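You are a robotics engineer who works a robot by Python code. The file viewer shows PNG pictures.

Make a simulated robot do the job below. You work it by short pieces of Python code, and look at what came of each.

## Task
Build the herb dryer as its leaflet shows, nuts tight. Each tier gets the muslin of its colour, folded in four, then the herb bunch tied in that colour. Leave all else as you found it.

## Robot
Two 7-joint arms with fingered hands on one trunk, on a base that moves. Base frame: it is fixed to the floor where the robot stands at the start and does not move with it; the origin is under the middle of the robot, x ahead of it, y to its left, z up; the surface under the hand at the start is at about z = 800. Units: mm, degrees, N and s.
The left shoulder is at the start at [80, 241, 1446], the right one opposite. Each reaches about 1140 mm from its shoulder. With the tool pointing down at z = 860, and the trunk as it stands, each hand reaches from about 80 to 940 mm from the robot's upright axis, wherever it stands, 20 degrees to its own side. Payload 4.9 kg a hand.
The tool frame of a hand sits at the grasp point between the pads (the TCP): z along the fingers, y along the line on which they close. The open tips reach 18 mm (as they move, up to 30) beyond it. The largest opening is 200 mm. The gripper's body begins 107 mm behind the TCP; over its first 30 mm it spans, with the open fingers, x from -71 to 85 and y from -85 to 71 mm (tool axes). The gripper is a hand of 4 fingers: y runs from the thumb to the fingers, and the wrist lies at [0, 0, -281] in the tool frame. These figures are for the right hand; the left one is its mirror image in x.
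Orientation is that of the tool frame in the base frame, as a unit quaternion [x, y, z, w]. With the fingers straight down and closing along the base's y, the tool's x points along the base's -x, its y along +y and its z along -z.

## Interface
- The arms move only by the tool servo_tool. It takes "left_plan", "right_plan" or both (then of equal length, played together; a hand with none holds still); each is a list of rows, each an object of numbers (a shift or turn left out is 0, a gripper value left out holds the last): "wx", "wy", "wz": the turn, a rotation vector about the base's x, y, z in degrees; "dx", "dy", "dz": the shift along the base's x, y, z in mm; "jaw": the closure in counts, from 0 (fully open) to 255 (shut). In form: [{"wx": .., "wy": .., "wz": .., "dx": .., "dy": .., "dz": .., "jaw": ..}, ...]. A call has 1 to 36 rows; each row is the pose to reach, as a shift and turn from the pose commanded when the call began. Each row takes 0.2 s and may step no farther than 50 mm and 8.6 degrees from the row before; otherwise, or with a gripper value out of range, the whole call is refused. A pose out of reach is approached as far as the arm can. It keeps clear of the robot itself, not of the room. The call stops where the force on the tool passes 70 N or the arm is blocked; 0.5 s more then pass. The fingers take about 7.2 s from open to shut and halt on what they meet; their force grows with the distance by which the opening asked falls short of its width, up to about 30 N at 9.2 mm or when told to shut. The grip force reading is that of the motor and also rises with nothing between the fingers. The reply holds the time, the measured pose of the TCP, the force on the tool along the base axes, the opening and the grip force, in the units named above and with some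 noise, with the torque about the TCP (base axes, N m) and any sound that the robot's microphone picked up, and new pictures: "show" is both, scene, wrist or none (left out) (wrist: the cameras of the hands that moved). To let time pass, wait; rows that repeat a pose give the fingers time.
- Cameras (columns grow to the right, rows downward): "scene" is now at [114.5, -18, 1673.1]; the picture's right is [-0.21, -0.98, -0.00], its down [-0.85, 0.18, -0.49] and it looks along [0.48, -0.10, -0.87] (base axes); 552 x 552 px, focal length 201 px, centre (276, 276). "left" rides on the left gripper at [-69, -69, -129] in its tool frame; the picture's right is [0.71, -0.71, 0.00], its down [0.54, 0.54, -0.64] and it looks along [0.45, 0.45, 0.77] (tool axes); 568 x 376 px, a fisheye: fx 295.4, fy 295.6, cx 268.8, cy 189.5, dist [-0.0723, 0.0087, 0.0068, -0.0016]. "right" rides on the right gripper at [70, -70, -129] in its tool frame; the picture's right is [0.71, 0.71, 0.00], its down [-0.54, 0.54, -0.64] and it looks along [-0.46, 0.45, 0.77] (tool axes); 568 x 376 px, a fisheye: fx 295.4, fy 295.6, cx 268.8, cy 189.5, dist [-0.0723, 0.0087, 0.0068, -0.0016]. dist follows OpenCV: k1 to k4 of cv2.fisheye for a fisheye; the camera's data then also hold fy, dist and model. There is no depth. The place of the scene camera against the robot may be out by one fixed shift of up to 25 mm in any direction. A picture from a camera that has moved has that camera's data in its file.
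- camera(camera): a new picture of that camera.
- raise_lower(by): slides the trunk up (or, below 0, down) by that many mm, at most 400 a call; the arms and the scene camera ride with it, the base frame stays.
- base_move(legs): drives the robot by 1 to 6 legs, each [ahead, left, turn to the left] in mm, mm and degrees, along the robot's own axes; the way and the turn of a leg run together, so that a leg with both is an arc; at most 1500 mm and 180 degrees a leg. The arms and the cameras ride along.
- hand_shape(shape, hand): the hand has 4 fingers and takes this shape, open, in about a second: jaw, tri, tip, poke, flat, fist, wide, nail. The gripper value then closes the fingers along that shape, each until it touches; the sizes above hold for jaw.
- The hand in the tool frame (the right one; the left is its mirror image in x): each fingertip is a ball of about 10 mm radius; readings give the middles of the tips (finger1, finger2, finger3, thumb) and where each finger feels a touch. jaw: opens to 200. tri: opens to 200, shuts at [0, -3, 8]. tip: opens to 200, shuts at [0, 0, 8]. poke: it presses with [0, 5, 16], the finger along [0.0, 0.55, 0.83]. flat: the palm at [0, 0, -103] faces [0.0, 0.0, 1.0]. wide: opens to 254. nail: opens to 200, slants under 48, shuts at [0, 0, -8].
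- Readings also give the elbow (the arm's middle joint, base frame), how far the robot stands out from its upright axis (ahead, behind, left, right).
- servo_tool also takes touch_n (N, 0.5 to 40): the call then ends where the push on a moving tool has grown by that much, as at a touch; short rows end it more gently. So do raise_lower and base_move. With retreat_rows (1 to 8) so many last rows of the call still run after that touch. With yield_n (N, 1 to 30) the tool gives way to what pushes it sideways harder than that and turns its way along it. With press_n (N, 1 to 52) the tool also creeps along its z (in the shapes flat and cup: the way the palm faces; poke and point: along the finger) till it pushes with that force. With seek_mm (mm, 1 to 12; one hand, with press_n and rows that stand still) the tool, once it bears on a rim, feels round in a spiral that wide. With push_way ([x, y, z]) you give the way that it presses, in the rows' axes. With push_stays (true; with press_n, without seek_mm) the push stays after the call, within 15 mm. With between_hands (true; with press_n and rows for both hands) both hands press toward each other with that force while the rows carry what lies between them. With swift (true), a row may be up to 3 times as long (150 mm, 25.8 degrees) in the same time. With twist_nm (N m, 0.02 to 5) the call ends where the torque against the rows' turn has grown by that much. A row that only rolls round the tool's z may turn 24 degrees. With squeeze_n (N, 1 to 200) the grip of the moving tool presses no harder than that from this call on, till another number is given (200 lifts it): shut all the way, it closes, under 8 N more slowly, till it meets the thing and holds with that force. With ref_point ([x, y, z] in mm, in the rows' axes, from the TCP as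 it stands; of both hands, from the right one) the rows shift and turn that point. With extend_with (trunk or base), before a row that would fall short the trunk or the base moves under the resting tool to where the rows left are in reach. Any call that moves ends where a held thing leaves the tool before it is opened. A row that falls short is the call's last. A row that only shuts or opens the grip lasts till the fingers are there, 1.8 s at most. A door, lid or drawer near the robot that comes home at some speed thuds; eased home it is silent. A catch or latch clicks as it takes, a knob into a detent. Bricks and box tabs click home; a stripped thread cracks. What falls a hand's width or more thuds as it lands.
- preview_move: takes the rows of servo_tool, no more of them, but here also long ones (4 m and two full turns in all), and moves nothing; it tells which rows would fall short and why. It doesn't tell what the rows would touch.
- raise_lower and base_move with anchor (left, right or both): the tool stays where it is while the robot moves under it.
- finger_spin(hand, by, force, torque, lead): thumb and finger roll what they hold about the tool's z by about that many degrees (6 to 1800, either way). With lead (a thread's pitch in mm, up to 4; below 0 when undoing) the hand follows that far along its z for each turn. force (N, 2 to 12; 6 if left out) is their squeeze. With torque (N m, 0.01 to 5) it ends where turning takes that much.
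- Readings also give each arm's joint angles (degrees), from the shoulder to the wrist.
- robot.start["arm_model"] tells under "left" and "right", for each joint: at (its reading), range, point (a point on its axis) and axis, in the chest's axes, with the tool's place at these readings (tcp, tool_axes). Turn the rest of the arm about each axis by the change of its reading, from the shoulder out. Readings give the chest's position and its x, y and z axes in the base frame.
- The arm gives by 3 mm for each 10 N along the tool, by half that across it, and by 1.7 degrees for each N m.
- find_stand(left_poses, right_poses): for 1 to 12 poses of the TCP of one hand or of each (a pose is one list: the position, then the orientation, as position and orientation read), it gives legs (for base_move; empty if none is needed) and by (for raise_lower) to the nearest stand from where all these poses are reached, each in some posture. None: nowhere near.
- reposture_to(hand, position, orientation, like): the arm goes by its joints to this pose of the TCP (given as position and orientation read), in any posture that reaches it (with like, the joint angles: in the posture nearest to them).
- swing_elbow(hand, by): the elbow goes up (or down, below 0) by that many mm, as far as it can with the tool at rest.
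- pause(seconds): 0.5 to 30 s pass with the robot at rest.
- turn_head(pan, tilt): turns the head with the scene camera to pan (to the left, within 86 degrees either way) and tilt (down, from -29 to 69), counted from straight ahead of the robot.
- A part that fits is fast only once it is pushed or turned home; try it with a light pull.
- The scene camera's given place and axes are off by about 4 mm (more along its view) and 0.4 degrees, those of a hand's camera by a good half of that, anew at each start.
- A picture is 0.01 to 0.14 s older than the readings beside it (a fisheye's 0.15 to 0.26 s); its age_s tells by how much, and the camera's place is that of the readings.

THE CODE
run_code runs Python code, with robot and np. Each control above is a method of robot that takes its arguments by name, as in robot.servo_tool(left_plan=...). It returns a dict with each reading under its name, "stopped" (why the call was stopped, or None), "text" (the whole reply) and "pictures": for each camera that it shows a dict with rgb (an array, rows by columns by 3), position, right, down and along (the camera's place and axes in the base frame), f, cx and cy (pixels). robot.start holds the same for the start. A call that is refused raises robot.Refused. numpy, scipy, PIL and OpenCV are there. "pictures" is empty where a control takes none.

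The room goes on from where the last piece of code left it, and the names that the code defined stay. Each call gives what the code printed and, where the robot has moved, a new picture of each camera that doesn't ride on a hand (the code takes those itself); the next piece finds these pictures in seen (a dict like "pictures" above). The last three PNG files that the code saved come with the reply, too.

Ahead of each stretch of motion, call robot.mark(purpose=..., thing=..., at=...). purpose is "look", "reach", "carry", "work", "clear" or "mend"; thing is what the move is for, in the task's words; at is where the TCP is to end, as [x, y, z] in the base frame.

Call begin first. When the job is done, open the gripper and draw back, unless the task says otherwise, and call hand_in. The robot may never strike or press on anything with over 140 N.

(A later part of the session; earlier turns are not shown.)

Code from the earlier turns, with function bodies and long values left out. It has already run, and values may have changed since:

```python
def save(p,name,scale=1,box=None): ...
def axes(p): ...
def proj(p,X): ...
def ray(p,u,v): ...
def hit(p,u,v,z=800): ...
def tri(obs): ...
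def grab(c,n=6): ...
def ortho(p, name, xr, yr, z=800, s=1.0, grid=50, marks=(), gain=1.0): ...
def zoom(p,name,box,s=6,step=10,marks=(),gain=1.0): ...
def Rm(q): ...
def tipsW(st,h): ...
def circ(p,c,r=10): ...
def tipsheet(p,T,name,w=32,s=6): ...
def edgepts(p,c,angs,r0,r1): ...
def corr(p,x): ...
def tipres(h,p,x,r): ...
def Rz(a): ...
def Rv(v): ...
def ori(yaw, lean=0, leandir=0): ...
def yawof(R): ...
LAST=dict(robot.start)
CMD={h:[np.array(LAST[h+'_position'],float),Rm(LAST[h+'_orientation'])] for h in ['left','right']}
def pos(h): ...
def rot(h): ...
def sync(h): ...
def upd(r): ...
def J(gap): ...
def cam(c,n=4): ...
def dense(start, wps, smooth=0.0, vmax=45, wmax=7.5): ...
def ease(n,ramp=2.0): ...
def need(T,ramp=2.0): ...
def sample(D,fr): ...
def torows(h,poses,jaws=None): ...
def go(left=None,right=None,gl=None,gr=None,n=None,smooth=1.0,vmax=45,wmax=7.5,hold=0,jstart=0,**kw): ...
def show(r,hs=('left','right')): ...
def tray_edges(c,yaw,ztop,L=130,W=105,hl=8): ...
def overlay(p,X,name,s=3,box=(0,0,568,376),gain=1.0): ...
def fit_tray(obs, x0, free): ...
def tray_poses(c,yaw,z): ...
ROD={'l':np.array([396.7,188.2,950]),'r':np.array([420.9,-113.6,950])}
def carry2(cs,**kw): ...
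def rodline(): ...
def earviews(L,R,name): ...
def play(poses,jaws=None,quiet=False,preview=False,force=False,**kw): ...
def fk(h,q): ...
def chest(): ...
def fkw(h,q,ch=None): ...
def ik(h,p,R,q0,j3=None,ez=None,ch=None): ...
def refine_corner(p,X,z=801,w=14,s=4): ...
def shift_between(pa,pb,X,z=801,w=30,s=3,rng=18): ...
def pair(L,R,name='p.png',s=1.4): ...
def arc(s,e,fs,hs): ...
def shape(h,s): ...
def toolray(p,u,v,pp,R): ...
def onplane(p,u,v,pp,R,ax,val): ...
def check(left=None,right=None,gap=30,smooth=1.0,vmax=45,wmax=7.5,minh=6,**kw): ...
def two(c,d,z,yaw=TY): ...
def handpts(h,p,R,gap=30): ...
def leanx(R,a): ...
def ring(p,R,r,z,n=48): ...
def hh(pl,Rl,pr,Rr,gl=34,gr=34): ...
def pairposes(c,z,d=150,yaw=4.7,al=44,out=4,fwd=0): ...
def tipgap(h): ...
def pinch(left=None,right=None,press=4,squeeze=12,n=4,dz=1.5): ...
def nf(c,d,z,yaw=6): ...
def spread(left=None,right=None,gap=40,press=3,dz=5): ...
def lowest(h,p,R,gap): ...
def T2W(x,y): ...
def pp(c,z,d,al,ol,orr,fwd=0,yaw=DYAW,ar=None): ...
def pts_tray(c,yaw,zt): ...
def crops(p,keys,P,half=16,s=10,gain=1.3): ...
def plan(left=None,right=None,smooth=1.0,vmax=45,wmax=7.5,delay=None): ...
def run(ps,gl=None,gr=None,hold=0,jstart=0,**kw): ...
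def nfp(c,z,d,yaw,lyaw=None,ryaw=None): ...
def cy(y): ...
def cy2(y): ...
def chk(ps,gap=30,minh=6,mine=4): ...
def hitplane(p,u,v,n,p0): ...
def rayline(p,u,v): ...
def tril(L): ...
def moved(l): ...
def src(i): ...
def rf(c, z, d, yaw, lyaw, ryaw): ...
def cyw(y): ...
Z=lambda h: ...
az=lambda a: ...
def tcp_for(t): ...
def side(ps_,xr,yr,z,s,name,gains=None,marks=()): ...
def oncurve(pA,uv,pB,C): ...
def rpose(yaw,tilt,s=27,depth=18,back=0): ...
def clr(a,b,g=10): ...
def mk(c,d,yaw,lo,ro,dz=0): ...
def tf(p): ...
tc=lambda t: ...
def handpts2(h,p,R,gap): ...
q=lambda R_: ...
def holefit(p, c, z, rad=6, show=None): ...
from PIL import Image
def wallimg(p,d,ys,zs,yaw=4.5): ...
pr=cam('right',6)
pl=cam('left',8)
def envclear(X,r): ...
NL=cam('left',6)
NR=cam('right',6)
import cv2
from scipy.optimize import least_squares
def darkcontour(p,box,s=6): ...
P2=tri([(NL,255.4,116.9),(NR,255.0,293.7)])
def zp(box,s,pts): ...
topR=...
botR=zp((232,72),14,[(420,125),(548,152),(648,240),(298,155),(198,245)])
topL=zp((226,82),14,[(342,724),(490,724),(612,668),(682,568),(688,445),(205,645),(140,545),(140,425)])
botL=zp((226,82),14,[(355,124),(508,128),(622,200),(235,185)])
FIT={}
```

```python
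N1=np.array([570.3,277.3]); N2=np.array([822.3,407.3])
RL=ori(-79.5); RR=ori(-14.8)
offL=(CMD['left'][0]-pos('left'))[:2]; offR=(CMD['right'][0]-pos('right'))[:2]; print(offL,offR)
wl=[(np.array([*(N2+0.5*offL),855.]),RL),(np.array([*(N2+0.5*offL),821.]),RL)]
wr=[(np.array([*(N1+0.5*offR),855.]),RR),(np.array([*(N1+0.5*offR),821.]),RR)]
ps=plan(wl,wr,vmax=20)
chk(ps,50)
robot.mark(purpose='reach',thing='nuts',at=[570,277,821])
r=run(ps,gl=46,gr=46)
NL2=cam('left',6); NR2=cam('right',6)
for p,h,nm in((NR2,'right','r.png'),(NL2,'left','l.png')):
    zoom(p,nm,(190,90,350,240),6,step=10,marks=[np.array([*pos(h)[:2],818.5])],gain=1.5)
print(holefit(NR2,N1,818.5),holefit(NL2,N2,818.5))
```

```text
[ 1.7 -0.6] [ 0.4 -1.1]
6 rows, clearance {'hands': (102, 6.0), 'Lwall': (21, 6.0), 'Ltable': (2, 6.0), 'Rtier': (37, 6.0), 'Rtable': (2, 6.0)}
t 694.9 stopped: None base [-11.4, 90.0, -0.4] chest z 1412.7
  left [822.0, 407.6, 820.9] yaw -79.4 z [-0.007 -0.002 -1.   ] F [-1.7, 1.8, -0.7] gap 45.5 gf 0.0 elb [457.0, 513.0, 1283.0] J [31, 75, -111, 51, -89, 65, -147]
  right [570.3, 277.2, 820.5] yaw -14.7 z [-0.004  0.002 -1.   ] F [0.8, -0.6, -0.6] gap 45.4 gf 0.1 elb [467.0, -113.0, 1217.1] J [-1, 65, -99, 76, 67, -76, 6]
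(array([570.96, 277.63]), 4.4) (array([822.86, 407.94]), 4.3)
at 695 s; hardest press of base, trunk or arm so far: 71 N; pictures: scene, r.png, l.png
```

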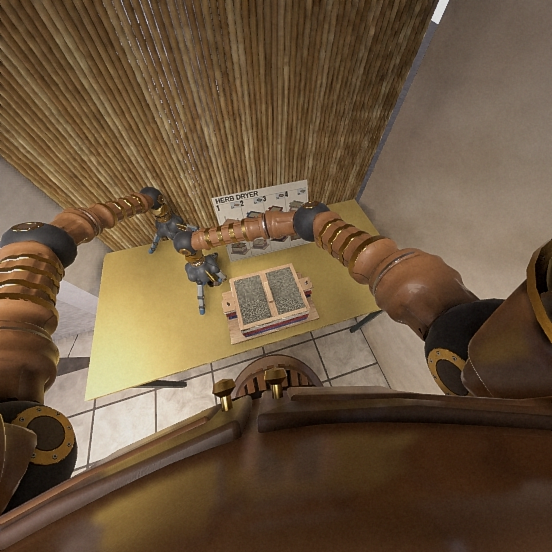

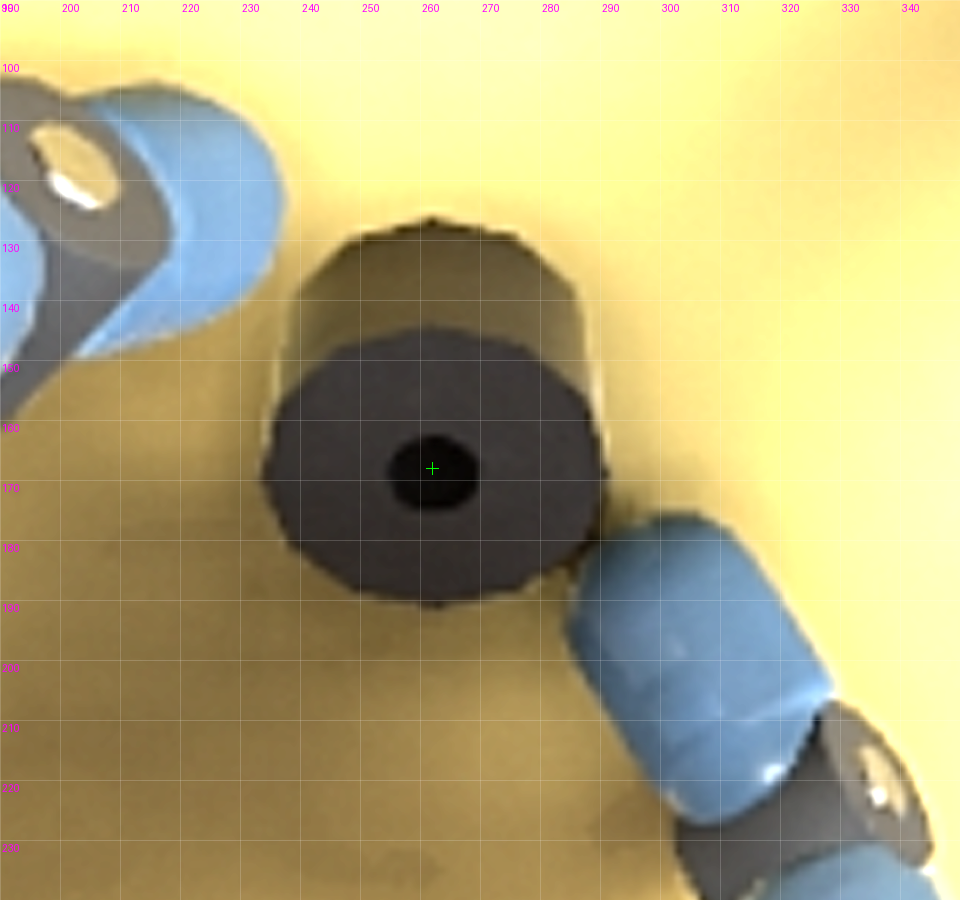

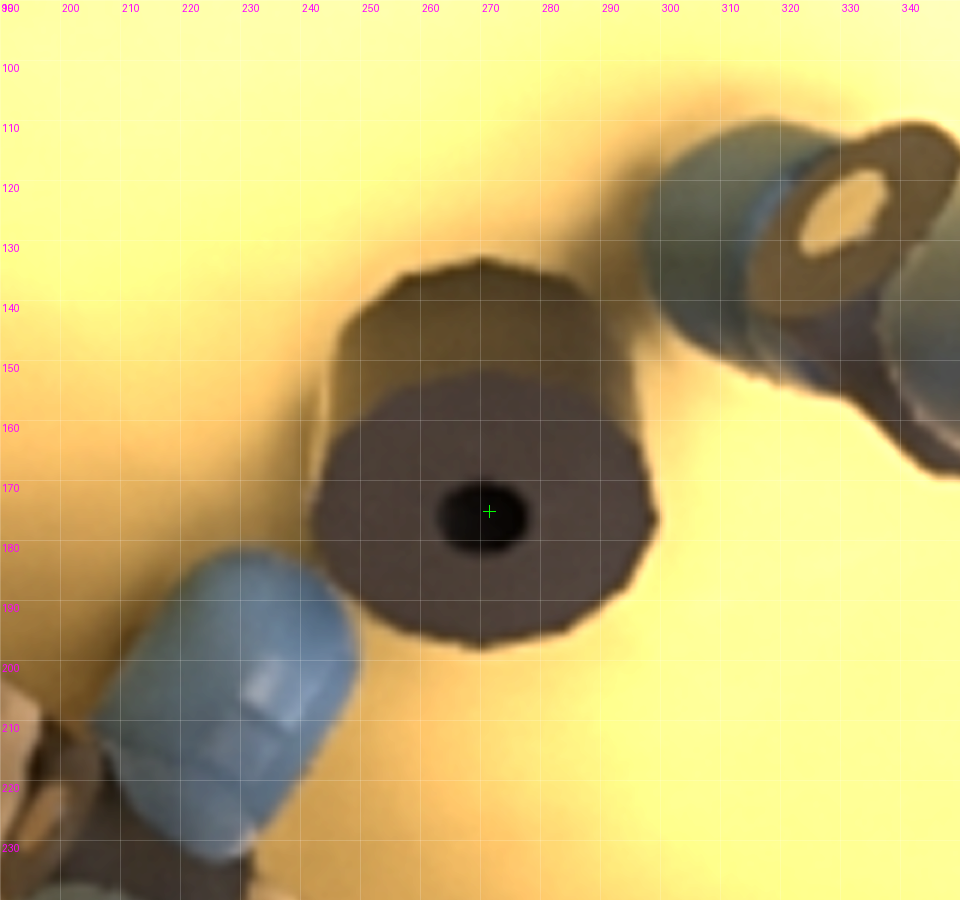

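```python
robot.mark(purpose='reach',thing='nuts',at=[570,277,821])
r=go(left=[(CMD['left'][0]+[0.3,0.1,0],RL)],right=[(CMD['right'][0]+[0.3,0.2,0],RR)],gl=19,gr=19,n=1,hold=2,squeeze_n=10)
print(LAST['left_fingertips'],LAST['right_fingertips'])
NL3=cam('left',6); NR3=cam('right',6)
for p,h,nm in((NR3,'right','r.png'),(NL3,'left','l.png')):
    zoom(p,nm,(190,90,350,240),5,step=10,marks=[np.array([*pos(h)[:2],818.5])],gain=1.5)
print(holefit(NR3,N1,818.5),holefit(NL3,N2,818.5))
```

```text
t 697.2 stopped: None base [-11.4, 90.0, -0.4] chest z 1412.7
  left [822.3, 407.7, 821.3] yaw -79.4 z [-0.007 -0.002 -1.   ] F [-1.6, 1.0, -0.5] gap 29.4 gf 10.2 elb [457.0, 513.0, 1283.0] J [31, 75, -111, 51, -89, 65, -147]
  right [570.2, 277.5, 820.3] yaw -14.7 z [-0.004  0.002 -1.   ] F [1.2, -0.7, -0.8] gap 29.4 gf 9.8 elb [467.0, -112.0, 1216.0] J [-1, 65, -99, 76, 67, -76, 6]
   > left_touch: [-, [-1.0, 16.5, 8.2], -, [0.6, -15.9, 6.9]]
   > right_touch: [-, [-0.2, 16.8, 7.5], -, [-0.1, -15.5, 6.6]]
[[-116.2, -0.1, 6.7], [0.1, 23.4, 7.2], [125.0, -0.3, 3.1], [-0.3, -23.2, 7.5]] [[116.5, 0.3, 6.6], [-0.7, 23.7, 8.0], [-125.4, -0.2, 2.8], [0.0, -22.5, 7.2]]
(array([571.91, 278.21]), 4.4) (array([823.29, 408.91]), 4.4)
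at 697 s; hardest press of base, trunk or arm so far: 71 N; pictures: scene, r.png, l.png
```

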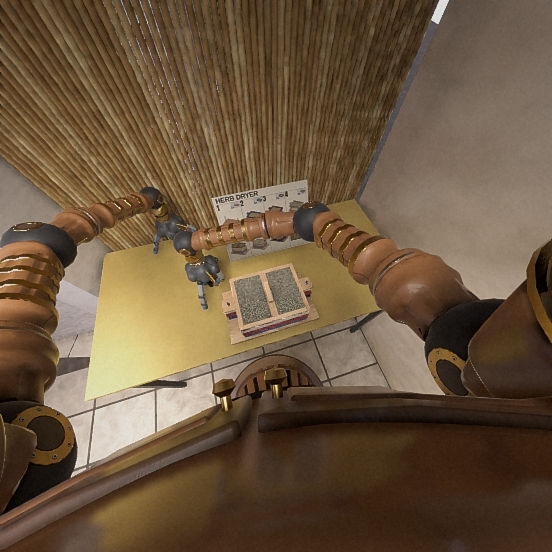

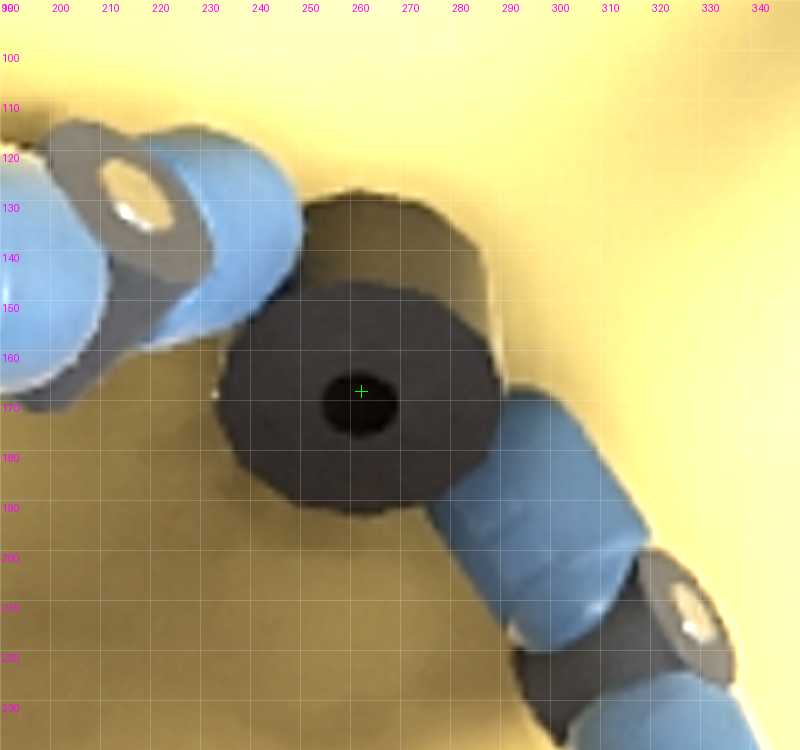

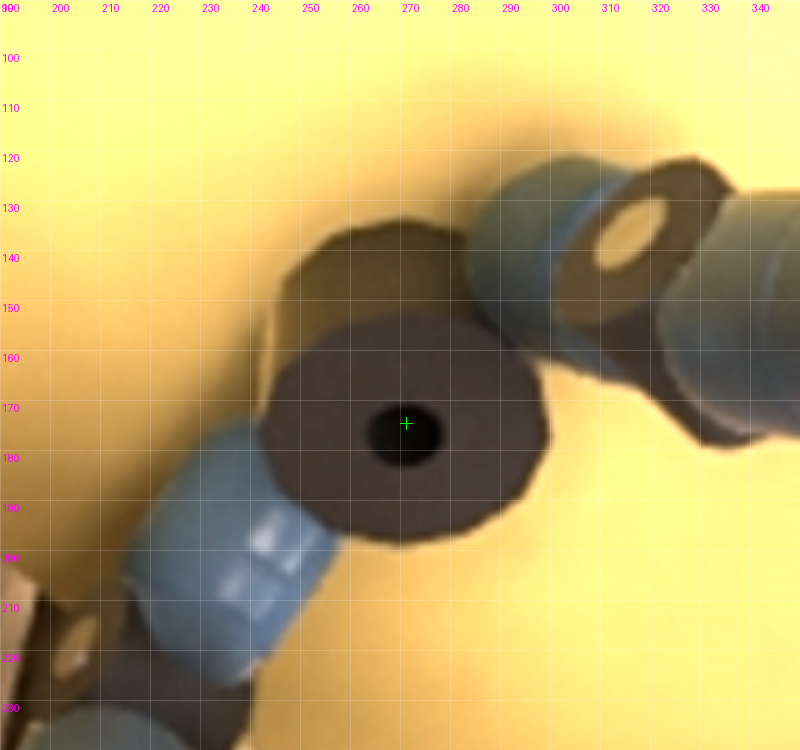

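```python
print(ROD)
RS=ori(4.7)
rR=np.array([420.9,-113.6]); rL=np.array([396.7,188.2])
wr=[(np.array([570,277,900.]),RR),(np.array([560,255,995.]),RR),(np.array([440,-70,1012.]),RS),(np.array([*rR,1005.]),RS),(np.array([*rR,982.]),RS)]
wl=[(np.array([818,407,880.]),RL),(np.array([700,390,990.]),ori(-60)),(np.array([430,230,1012.]),RS),(np.array([*rL,1005.]),RS),(np.array([*rL,983.]),RS)]
ps=plan(wl,wr,vmax=38,delay={'left':1})
chk(ps,14)
play(ps,preview=True)
```

```text
{'l': array([396.7, 188.2, 950. ]), 'r': array([ 420.9, -113.6,  950. ])}
19 rows, clearance {'hands': (74, 7.0), 'Lrodl': (16, 19.0), 'Ltier': (30, 19.0), 'Lwall': (21, 0.0), 'Ltable': (2, 0.0), 'Rrodl': (32, 8.3), 'Rrodr': (15, 19.0), 'Rtier': (29, 19.0), 'Rhandle': (31, 12.0), 'Rtable': (2, 0.0)}
every row is in reach
at 697 s; hardest press of base, trunk or arm so far: 71 N; pictures: scene
```

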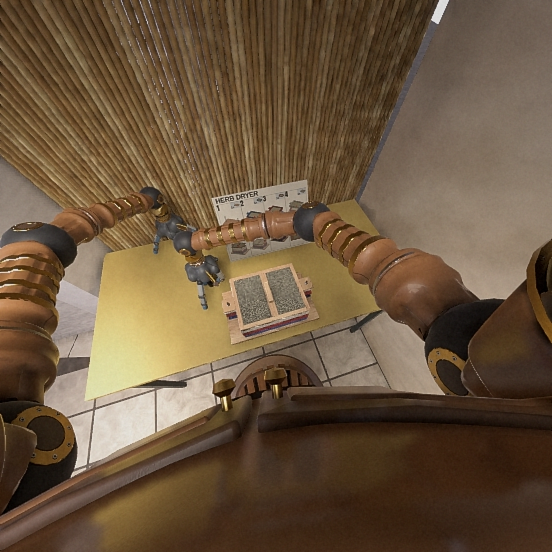

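```python
wr=[(np.array([570,277,900.]),RR),(np.array([560,255,995.]),RR),(np.array([450,-40,1015.]),RS),(np.array([*rR,1005.]),RS)]
wl=[(np.array([818,407,880.]),RL),(np.array([700,390,990.]),ori(-60)),(np.array([450,240,1015.]),RS),(np.array([*rL,1006.]),RS)]
ps=plan(wl,wr,vmax=38,delay={'left':1})
chk(ps,14)
robot.mark(purpose='carry',thing='nuts',at=[421,-114,1005])
r=run(ps)
HL=cam('left',8); HR=cam('right',8)
Image.fromarray(np.vstack([HR['rgb'],HL['rgb']])).resize((852,1128),Image.LANCZOS).save('s.png')
for p,h,nm,rd in((HR,'right','r.png',rR),(HL,'left','l.png',rL)):
    zoom(p,nm,(215,80,325,205),8,step=10,marks=[pos(h)-[0,0,0.5],np.array([*rd,950]),np.array([*rd,935])],gain=1.2)
```

```text
19 rows, clearance {'hands': (78, 5.0), 'Lrodl': (36, 18.3), 'Lwall': (21, 0.0), 'Ltable': (2, 0.0), 'Rrodl': (34, 8.0), 'Rrodr': (35, 16.7), 'Rtier': (37, 0.0), 'Rhandle': (34, 11.7), 'Rtable': (2, 0.0)}
t 702.1 stopped: None base [-11.4, 90.0, -0.4] chest z 1413.4
  left [395.4, 188.5, 1006.2] yaw 4.6 z [-0.004 -0.006 -1.   ] F [-1.4, 1.8, 0.8] gap 29.1 gf 9.6 elb [430.0, 593.0, 1381.0] J [42, 88, -111, 140, -108, 78, 16]
  right [420.2, -112.5, 1004.6] yaw 5.2 z [-0.     0.002 -1.   ] F [1.3, 0.2, -1.5] gap 29.5 gf 10.2 elb [321.0, -514.0, 1329.0] J [59, 81, -108, 140, 70, -86, -13]
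   > left_touch: [-, [-1.3, 16.9, 7.8], -, [-0.5, -16.3, 7.4]]
   > right_touch: [-, [-0.7, 16.7, 7.8], -, [-0.9, -16.9, 6.9]]
at 702 s; hardest press of base, trunk or arm so far: 71 N; pictures: scene, s.png, r.png, l.png
```

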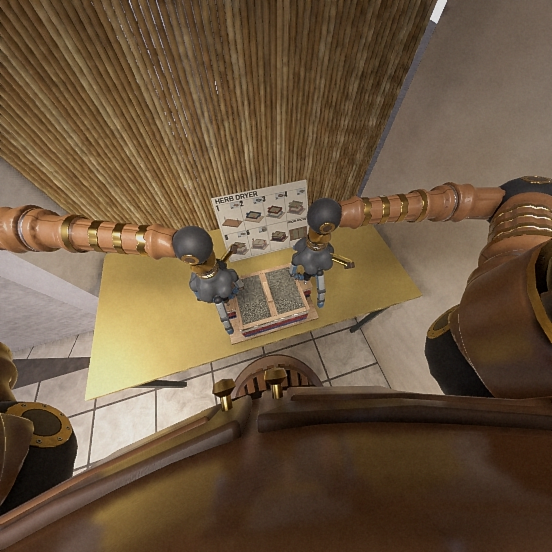

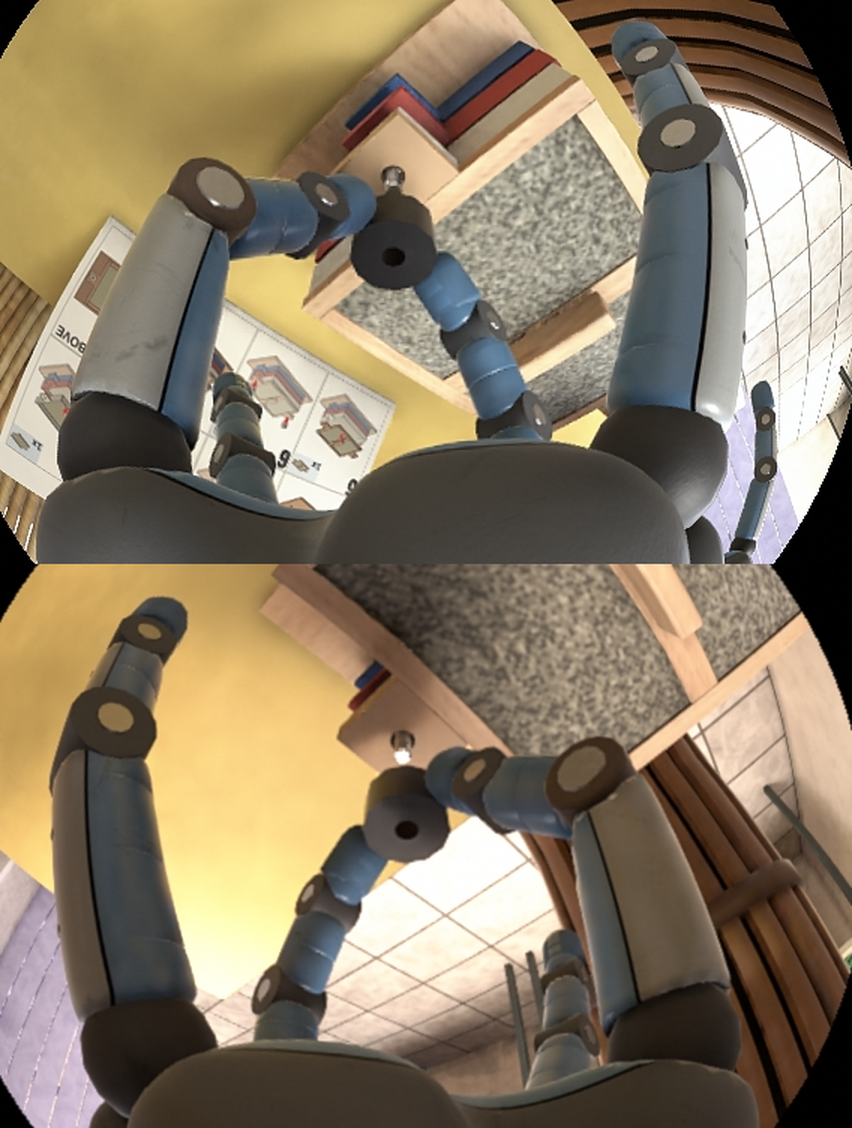

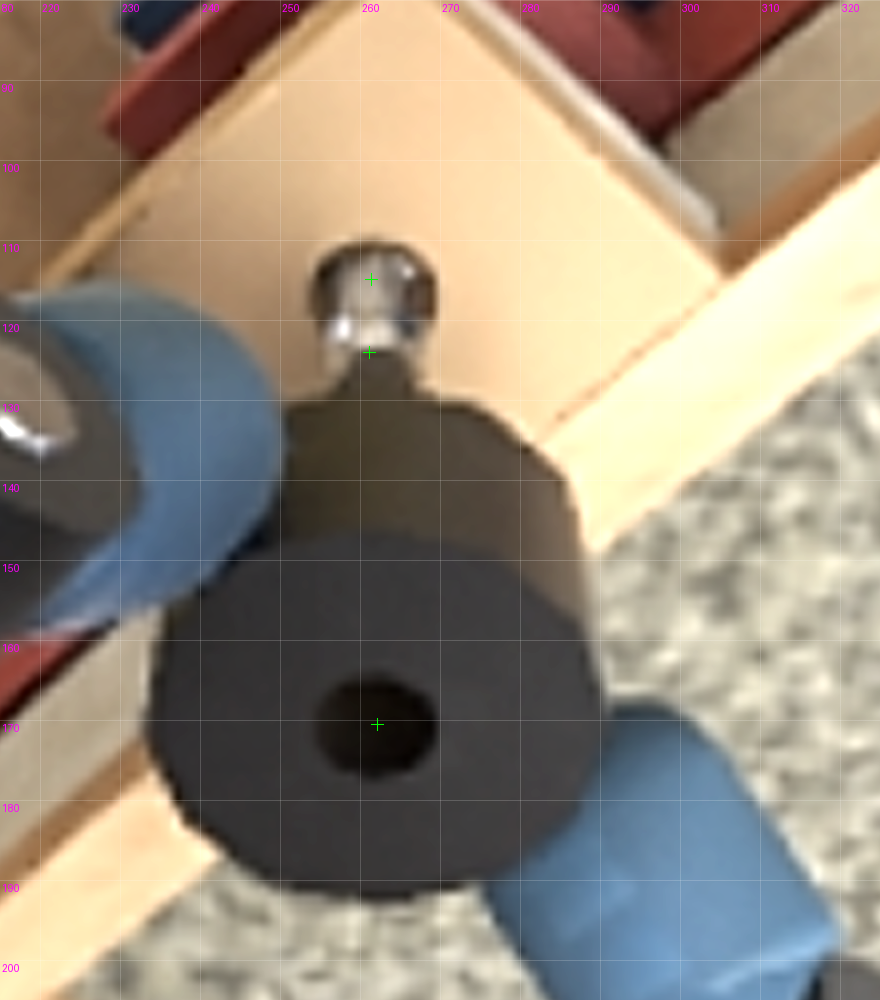

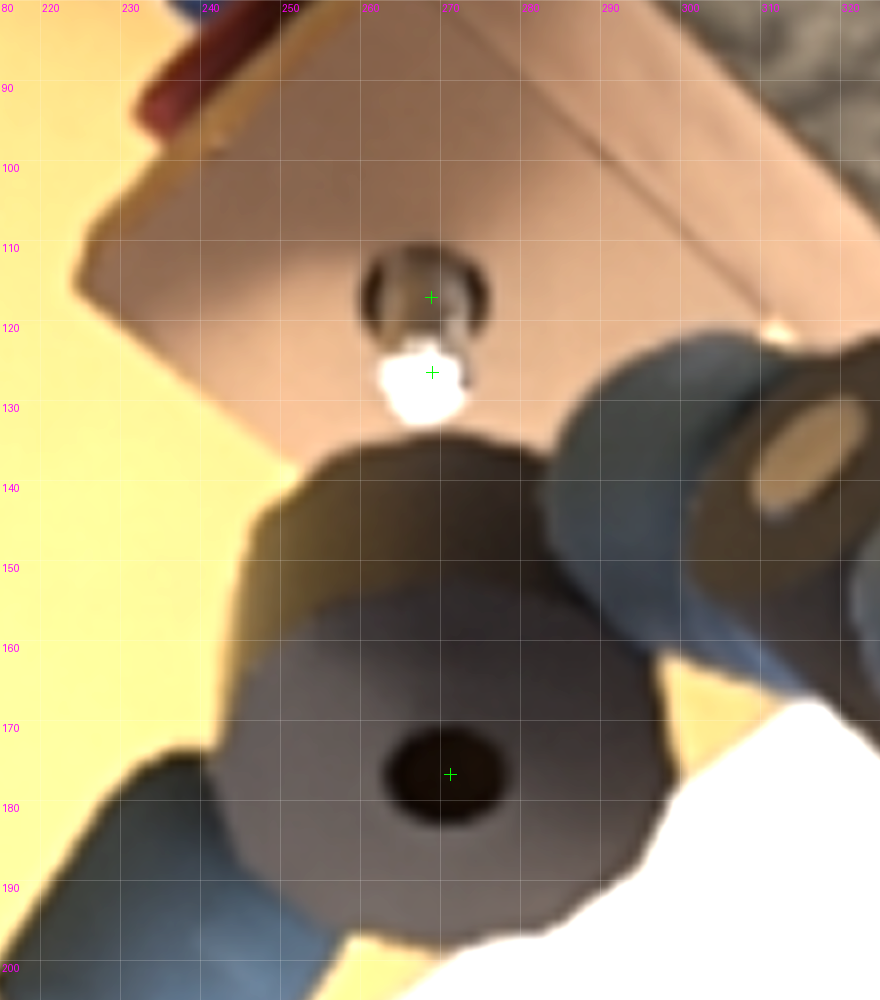

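```python
zoom(pr,'r.png',(355,198,391,238),22,step=5,marks=[np.array([*rL,950]),np.array([*rL,935])])
zoom(pl,'l.png',(532,110,562,140),28,step=5,marks=[np.array([*rR,950]),np.array([*rR,935])])
for z in (948,950,952,954):
    print(z,'R top',np.round(hit(HR,261.3,128.3,z),1),'L top',np.round(hit(HL,267.8,127.7,z),1))
for z in (931,933,935,937):
    print(z,'R hole',np.round(hit(HR,261.6,117,z),1),'L hole',np.round(hit(HL,268,116.8,z),1))
print('nutR',holefit(HR,pos('right')[:2],pos('right')[2]-0.3),pos('right'),'nutL',holefit(HL,pos('left')[:2],pos('left')[2]-1.3),pos('left'))
```

```text
948 R top [ 423.7 -110.2  948. ] L top [395.8 190.2 948. ]
950 R top [ 423. -111.  950.] L top [396.6 189.5 950. ]
952 R top [ 422.3 -111.8  952. ] L top [397.4 188.8 952. ]
954 R top [ 421.6 -112.6  954. ] L top [398.2 188.2 954. ]
931 R hole [ 423.2 -110.8  931. ] L hole [395.9 189.8 931. ]
933 R hole [ 422.6 -111.5  933. ] L hole [396.6 189.1 933. ]
935 R hole [ 421.9 -112.3  935. ] L hole [397.4 188.5 935. ]
937 R hole [ 421.3 -113.   937. ] L hole [398.1 187.9 937. ]
nutR (array([ 420.43, -112.53]), 4.3) [ 420.2 -112.5 1004.6] nutL (array([396.91, 182.96]), 8.9) [ 395.4  188.5 1006.2]
at 702 s; hardest press of base, trunk or arm so far: 71 N; pictures: r.png, l.png
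```

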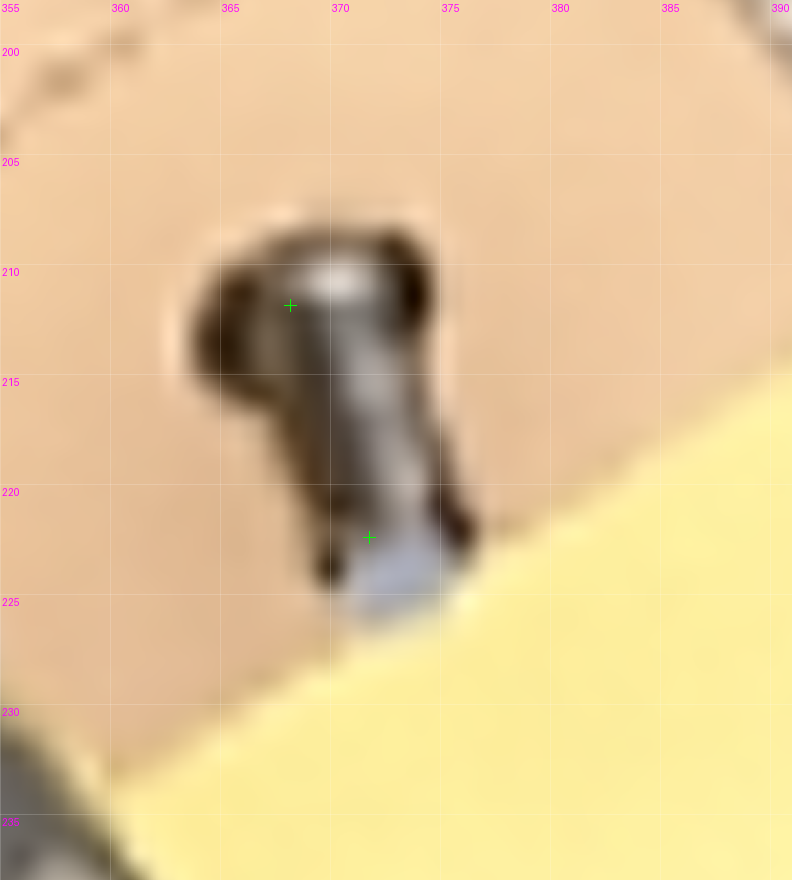

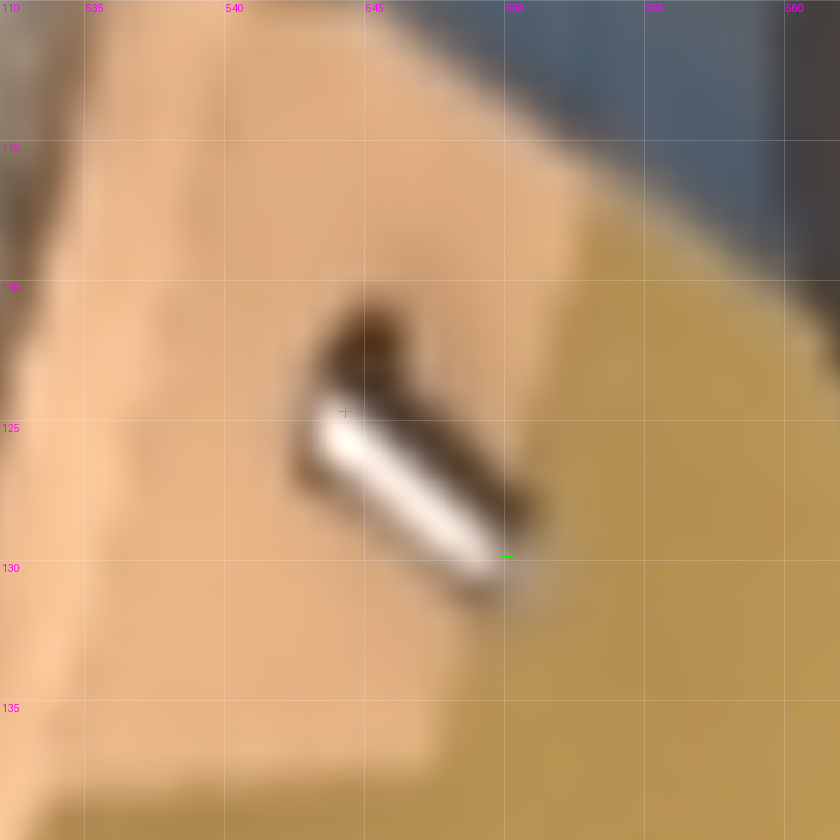

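```python
print('L top',tri([(pr,373.2,224.2),(HL,267.8,127.7)]))
print('R top',tri([(pl,550.5,130.3),(HR,261.3,128.3)]))
print('L hole',tri([(pr,369.2,212.6),(HL,268,116.8)]))
print('R hole',tri([(pl,544.5,124.3),(HR,261.6,117)]))
print('nut L',hit(HL,270.7,177.1,pos('left')[2]-1.3),'nut R',hit(HR,261.9,170.7,pos('right')[2]-0.3))
for h in('left','right'): print(h,CMD[h][0],pos(h),rot(h)[:,2].round(4),np.round(tipsW(LAST,h)[[1,3]].mean(0),1))
```

```text
L top (array([396.63335666, 189.4650182 , 951.35788552]), array([0.6, 0.6]))
R top (array([ 421.80394685, -111.79880785,  952.2821004 ]), array([0.4, 0.4]))
L hole (array([396.7522258 , 189.03300901, 935.05406714]), array([0.8, 0.8]))
R hole (array([ 421.83633037, -112.54075123,  935.66908771]), array([0.1, 0.1]))
nut L [ 394.98089676  189.26315    1004.9       ] nut R [ 420.3210541  -112.63143131 1004.3       ]
left [ 396.7  188.2 1006. ] [ 395.4  188.5 1006.2] [-0.0038 -0.0062 -1.    ] [395.5 188.1 998.3]
right [ 420.9 -113.6 1005. ] [ 420.2 -112.5 1004.6] [-1.e-04  2.e-03 -1.e+00] [ 420.5 -111.9  997. ]
at 702 s; hardest press of base, trunk or arm so far: 71 N; pictures: none, as the robot has not moved
```

```python
tL=np.array([397.3,188.6]); tR=np.array([422.0,-111.8])
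robot.mark(purpose='carry',thing='nuts',at=[422,-112,975])
RSL=Rv(np.array([0.25,-0.15,0]))@RS
r=go(left=[(np.array([*(tL+[0.7,-0.1]),990.]),RSL),(np.array([*(tL+[0.7,-0.1]),976.]),RSL)],right=[(np.array([*(tR+[0.3,-0.4]),990.]),RS),(np.array([*(tR+[0.3,-0.4]),975.5]),RS)],vmax=12,squeeze_n=16,gl=19,gr=19)
HL2=cam('left',8); HR2=cam('right',8)
for p,h,nm,rd in((HR2,'right','r.png',[422.1,-111.9]),(HL2,'left','l.png',[396.9,189.3])):
    zoom(p,nm,(215,80,325,205),7,step=10,marks=[pos(h)-[0,0,0.5],np.array([*rd,952]),np.array([*rd,935])],gain=1.5)
```

```text
t 703.4 stopped: None base [-11.4, 90.0, -0.4] chest z 1413.8
  left [396.4, 188.9, 976.4] yaw 4.5 z [ 0.006  0.002 -1.   ] F [-1.3, 2.0, 0.4] gap 29.3 gf 16.3 elb [430.0, 589.0, 1359.0] J [41, 85, -114, 139, -112, 78, 16]
  right [421.2, -111.6, 975.6] yaw 5.2 z [-0.     0.002 -1.   ] F [-0.8, 0.9, 0.0] gap 29.0 gf 15.7 elb [319.0, -511.0, 1312.0] J [59, 79, -111, 138, 67, -85, -14]
   > left_touch: [-, [-1.5, 15.5, 7.8], -, [0.1, -15.4, 8.1]]
   > right_touch: [-, [1.0, 15.6, 8.0], -, [-0.7, -16.1, 7.0]]
at 703 s; hardest press of base, trunk or arm so far: 71 N; pictures: scene, r.png, l.png
```

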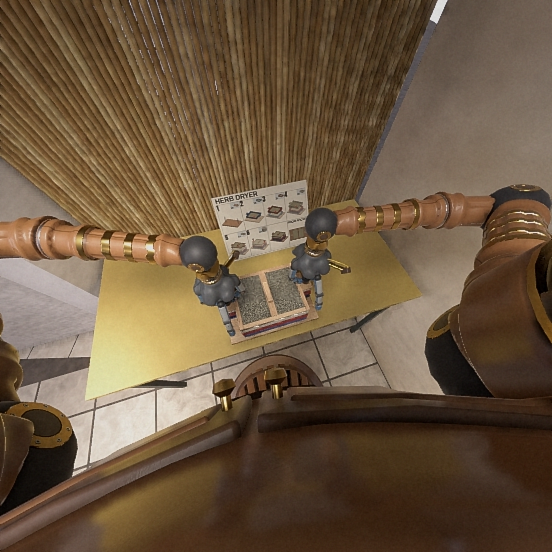

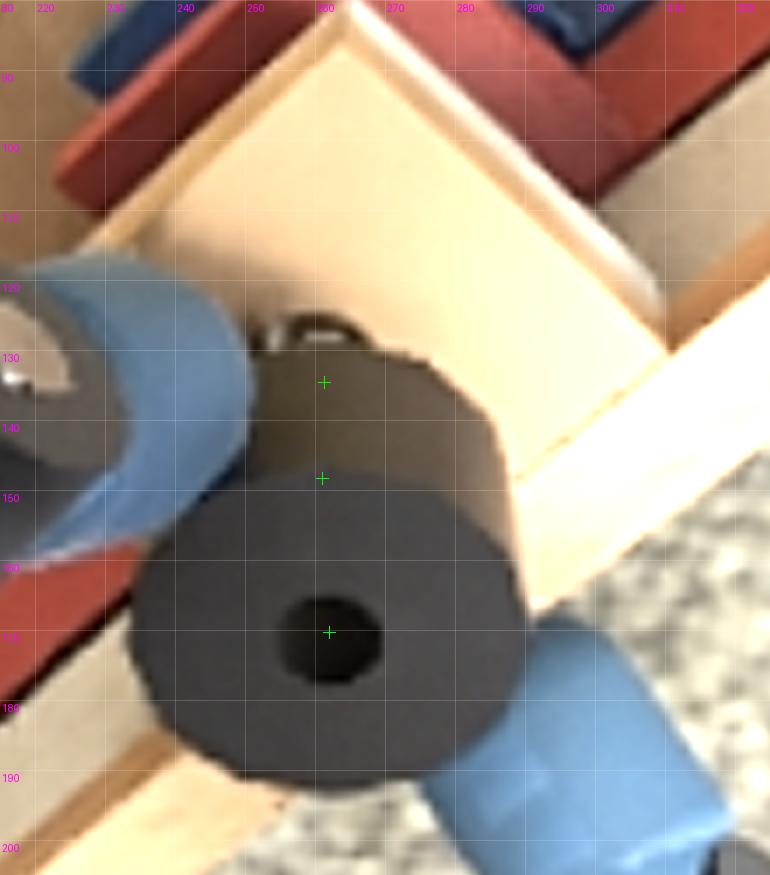

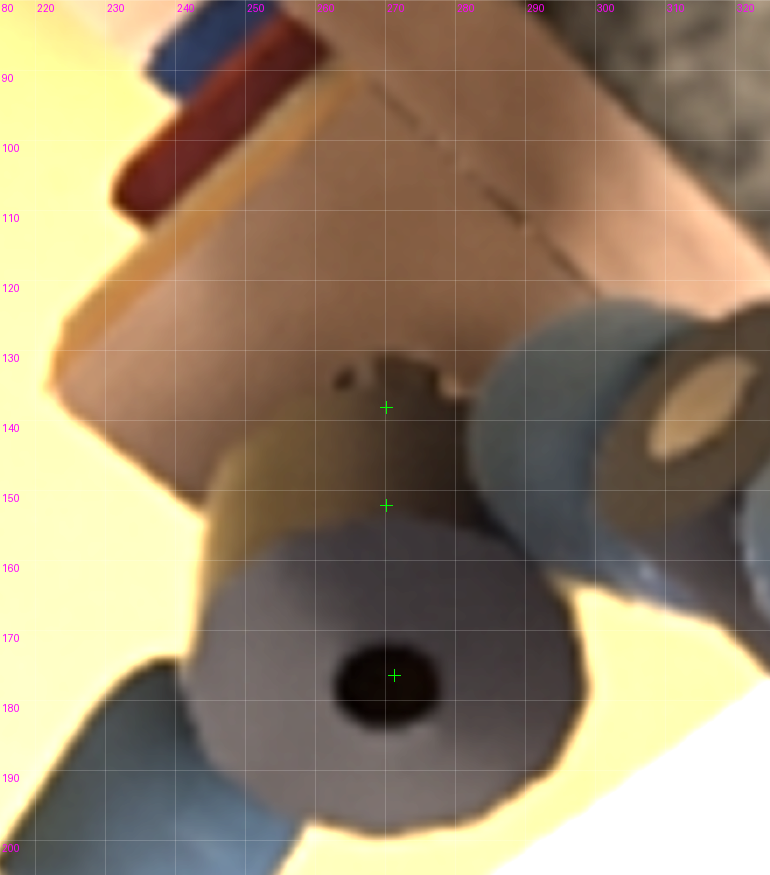

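```python
print('nut L',hit(HL2,270.3,177.9,pos('left')[2]-1.3),'nut R',hit(HR2,262.0,171.3,pos('right')[2]-0.3))
robot.mark(purpose='work',thing='right nut',at=[422,-112,969])
p=CMD['right'][0]+[0.6,-0.5,-1.5]
r=go(right=[(p,RS)],n=1,hold=6,press_n=4)
print(LAST.get('right_mean force'),LAST['right_moment'],LAST['right_fingertips'])
HR3=cam('right',8)
zoom(HR3,'r.png',(215,80,325,205),7,step=10,marks=[pos('right')-[0,0,0.5],np.array([422.1,-111.9,952]),np.array([422.1,-111.9,935])],gain=1.5)
```

```text
nut L [395.58179926 190.37256049 975.1       ] nut R [ 421.52513968 -111.27698131  975.3       ]
t 704.9 stopped: None base [-11.4, 90.0, -0.4] chest z 1413.9
  right [421.8, -112.1, 971.3] yaw 5.2 z [-0.     0.002 -1.   ] F [-0.4, 1.4, 4.1] gap 29.1 gf 15.4 elb [318.0, -511.0, 1310.0] J [59, 78, -112, 138, 66, -84, -14]
   > left_touch: [-, [-1.2, 15.9, 8.1], -, [-0.2, -15.2, 7.4]]
   > right_touch: [-, [-0.2, 16.1, 7.9], -, [-0.8, -15.8, 7.7]]
[-0.28, 1.18, 2.4] [-0.26, -0.22, 0.39] [[114.5, 0.3, 5.6], [-0.7, 23.7, 8.0], [-125.7, -0.2, 2.6], [0.5, -22.6, 6.5]]
at 705 s; hardest press of base, trunk or arm so far: 71 N; pictures: scene, r.png
```

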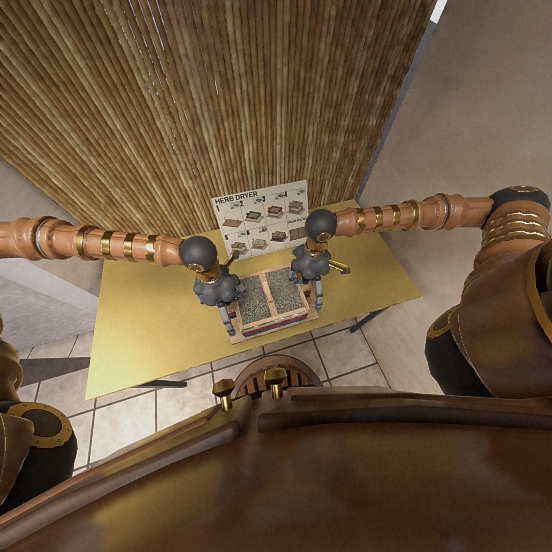

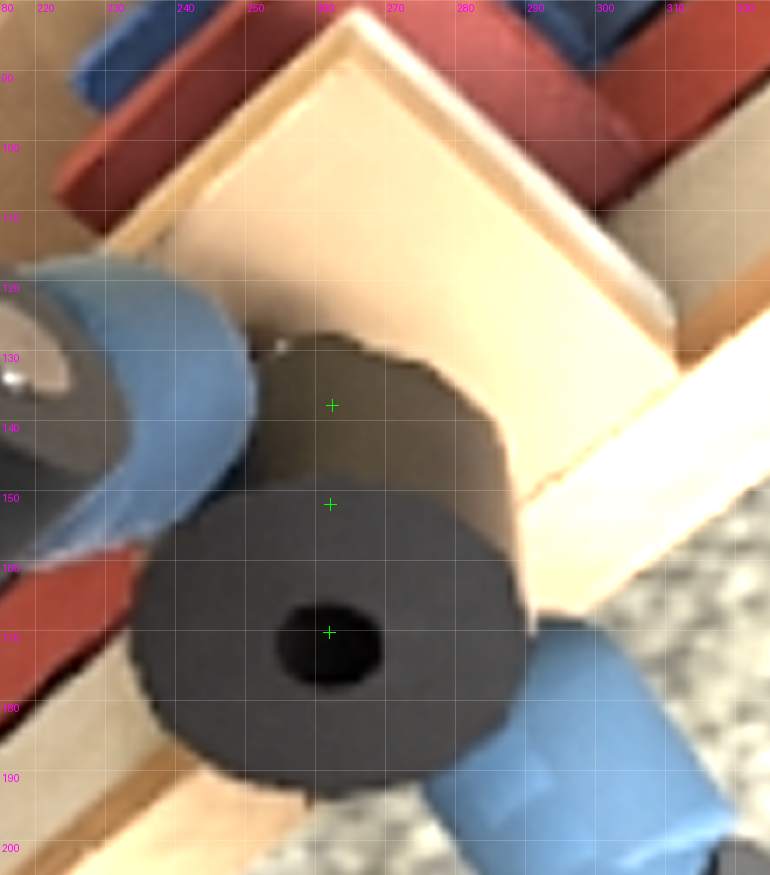

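```python
print([l for l in LAST['text'].split('\n') if 'allow' in l])
ang=np.round(180*np.array(ease(14)),1) if True else None
print(ang, np.diff(np.r_[0,ang]).max())
rows=[{'wz':-float(a)} for a in ang]
print(robot.preview_move(right_plan=rows)['text'][:300])
c0=[CMD['right'][0].copy(),CMD['right'][1].copy()]
_=chk({'right':[(c0[0],Rz(-a)@c0[1]) for a in ang]},14,mine=-50)
```

```text
["right joints allow a turn about the tool's z of: [200.0, -180.0]"]
[  5.7  18.6  32.9  47.1  61.4  75.7  90.  104.3 118.6 132.9 147.1 161.4
 174.3 180. ] 14.300000000000011
every row is in reach
right fingertips at the last pose, as now bent (base frame): [[537.0, -102.0, 964.0], [424.0, -135.0, 962.0], [296.0, -123.0, 968.0], [420.0, -90.0, 963.0]]
14 rows, clearance {'hands': (96, 11.3), 'Rrodr': (6, 5.7), 'Rtier': (18, 14.0), 'Rhandle': (16, 7.0)}
at 705 s; hardest press of base, trunk or arm so far: 71 N; pictures: scene
```

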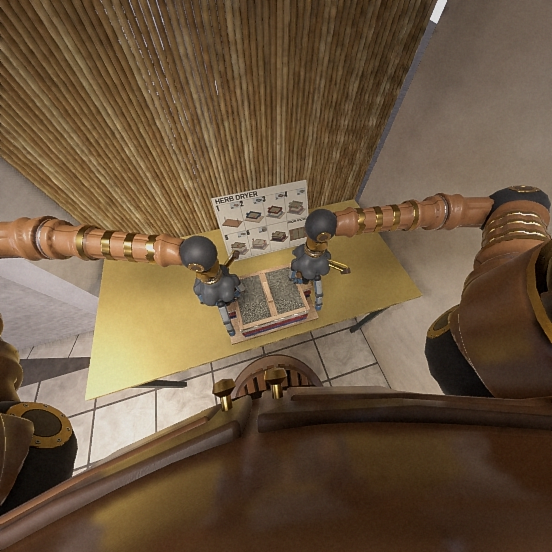

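```python
robot.mark(purpose='work',thing='right nut',at=[422,-112,969])
r=upd(robot.servo_tool(right_plan=rows+[rows[-1]],press_n=4,twist_nm=0.8)); show(r,('right',)); sync('right')
print(LAST.get('right_mean force'),LAST['right_moment'],LAST['right_fingertips'])
HR4=cam('right',8); HL4=cam('left',6)
zoom(HR4,'r.png',(215,80,325,205),7,step=10,marks=[pos('right')-[0,0,0.5],np.array([422.1,-111.9,952]),np.array([422.1,-111.9,935])],gain=1.5)
Image.fromarray(np.vstack([HR4['rgb'],HL4['rgb']])).resize((852,1128),Image.LANCZOS).save('s.png')
```

```text
t 708.2 stopped: None base [-11.4, 90.0, -0.4] chest z 1413.8
  right [421.8, -112.4, 963.7] yaw -175.4 z [-0.004 -0.002 -1.   ] F [1.1, -2.5, -1.0] gap 29.1 gf 16.2 elb [204.0, -429.0, 1086.0] J [70, 44, -100, 137, 50, -117, 146]
   > left_touch: [-, [-1.4, 15.8, 7.5], -, [-0.9, -15.2, 6.9]]
   > right_touch: [-, [0.1, 16.7, 8.3], -, [-0.9, -14.8, 7.0]]
[-0.28, 1.18, 2.4] [-0.15, 0.07, 0.23] [[114.5, 0.3, 5.6], [-0.7, 23.7, 8.0], [-127.3, -0.1, 2.0], [0.5, -22.6, 6.5]]
at 708 s; hardest press of base, trunk or arm so far: 71 N; pictures: scene, r.png, s.png
```

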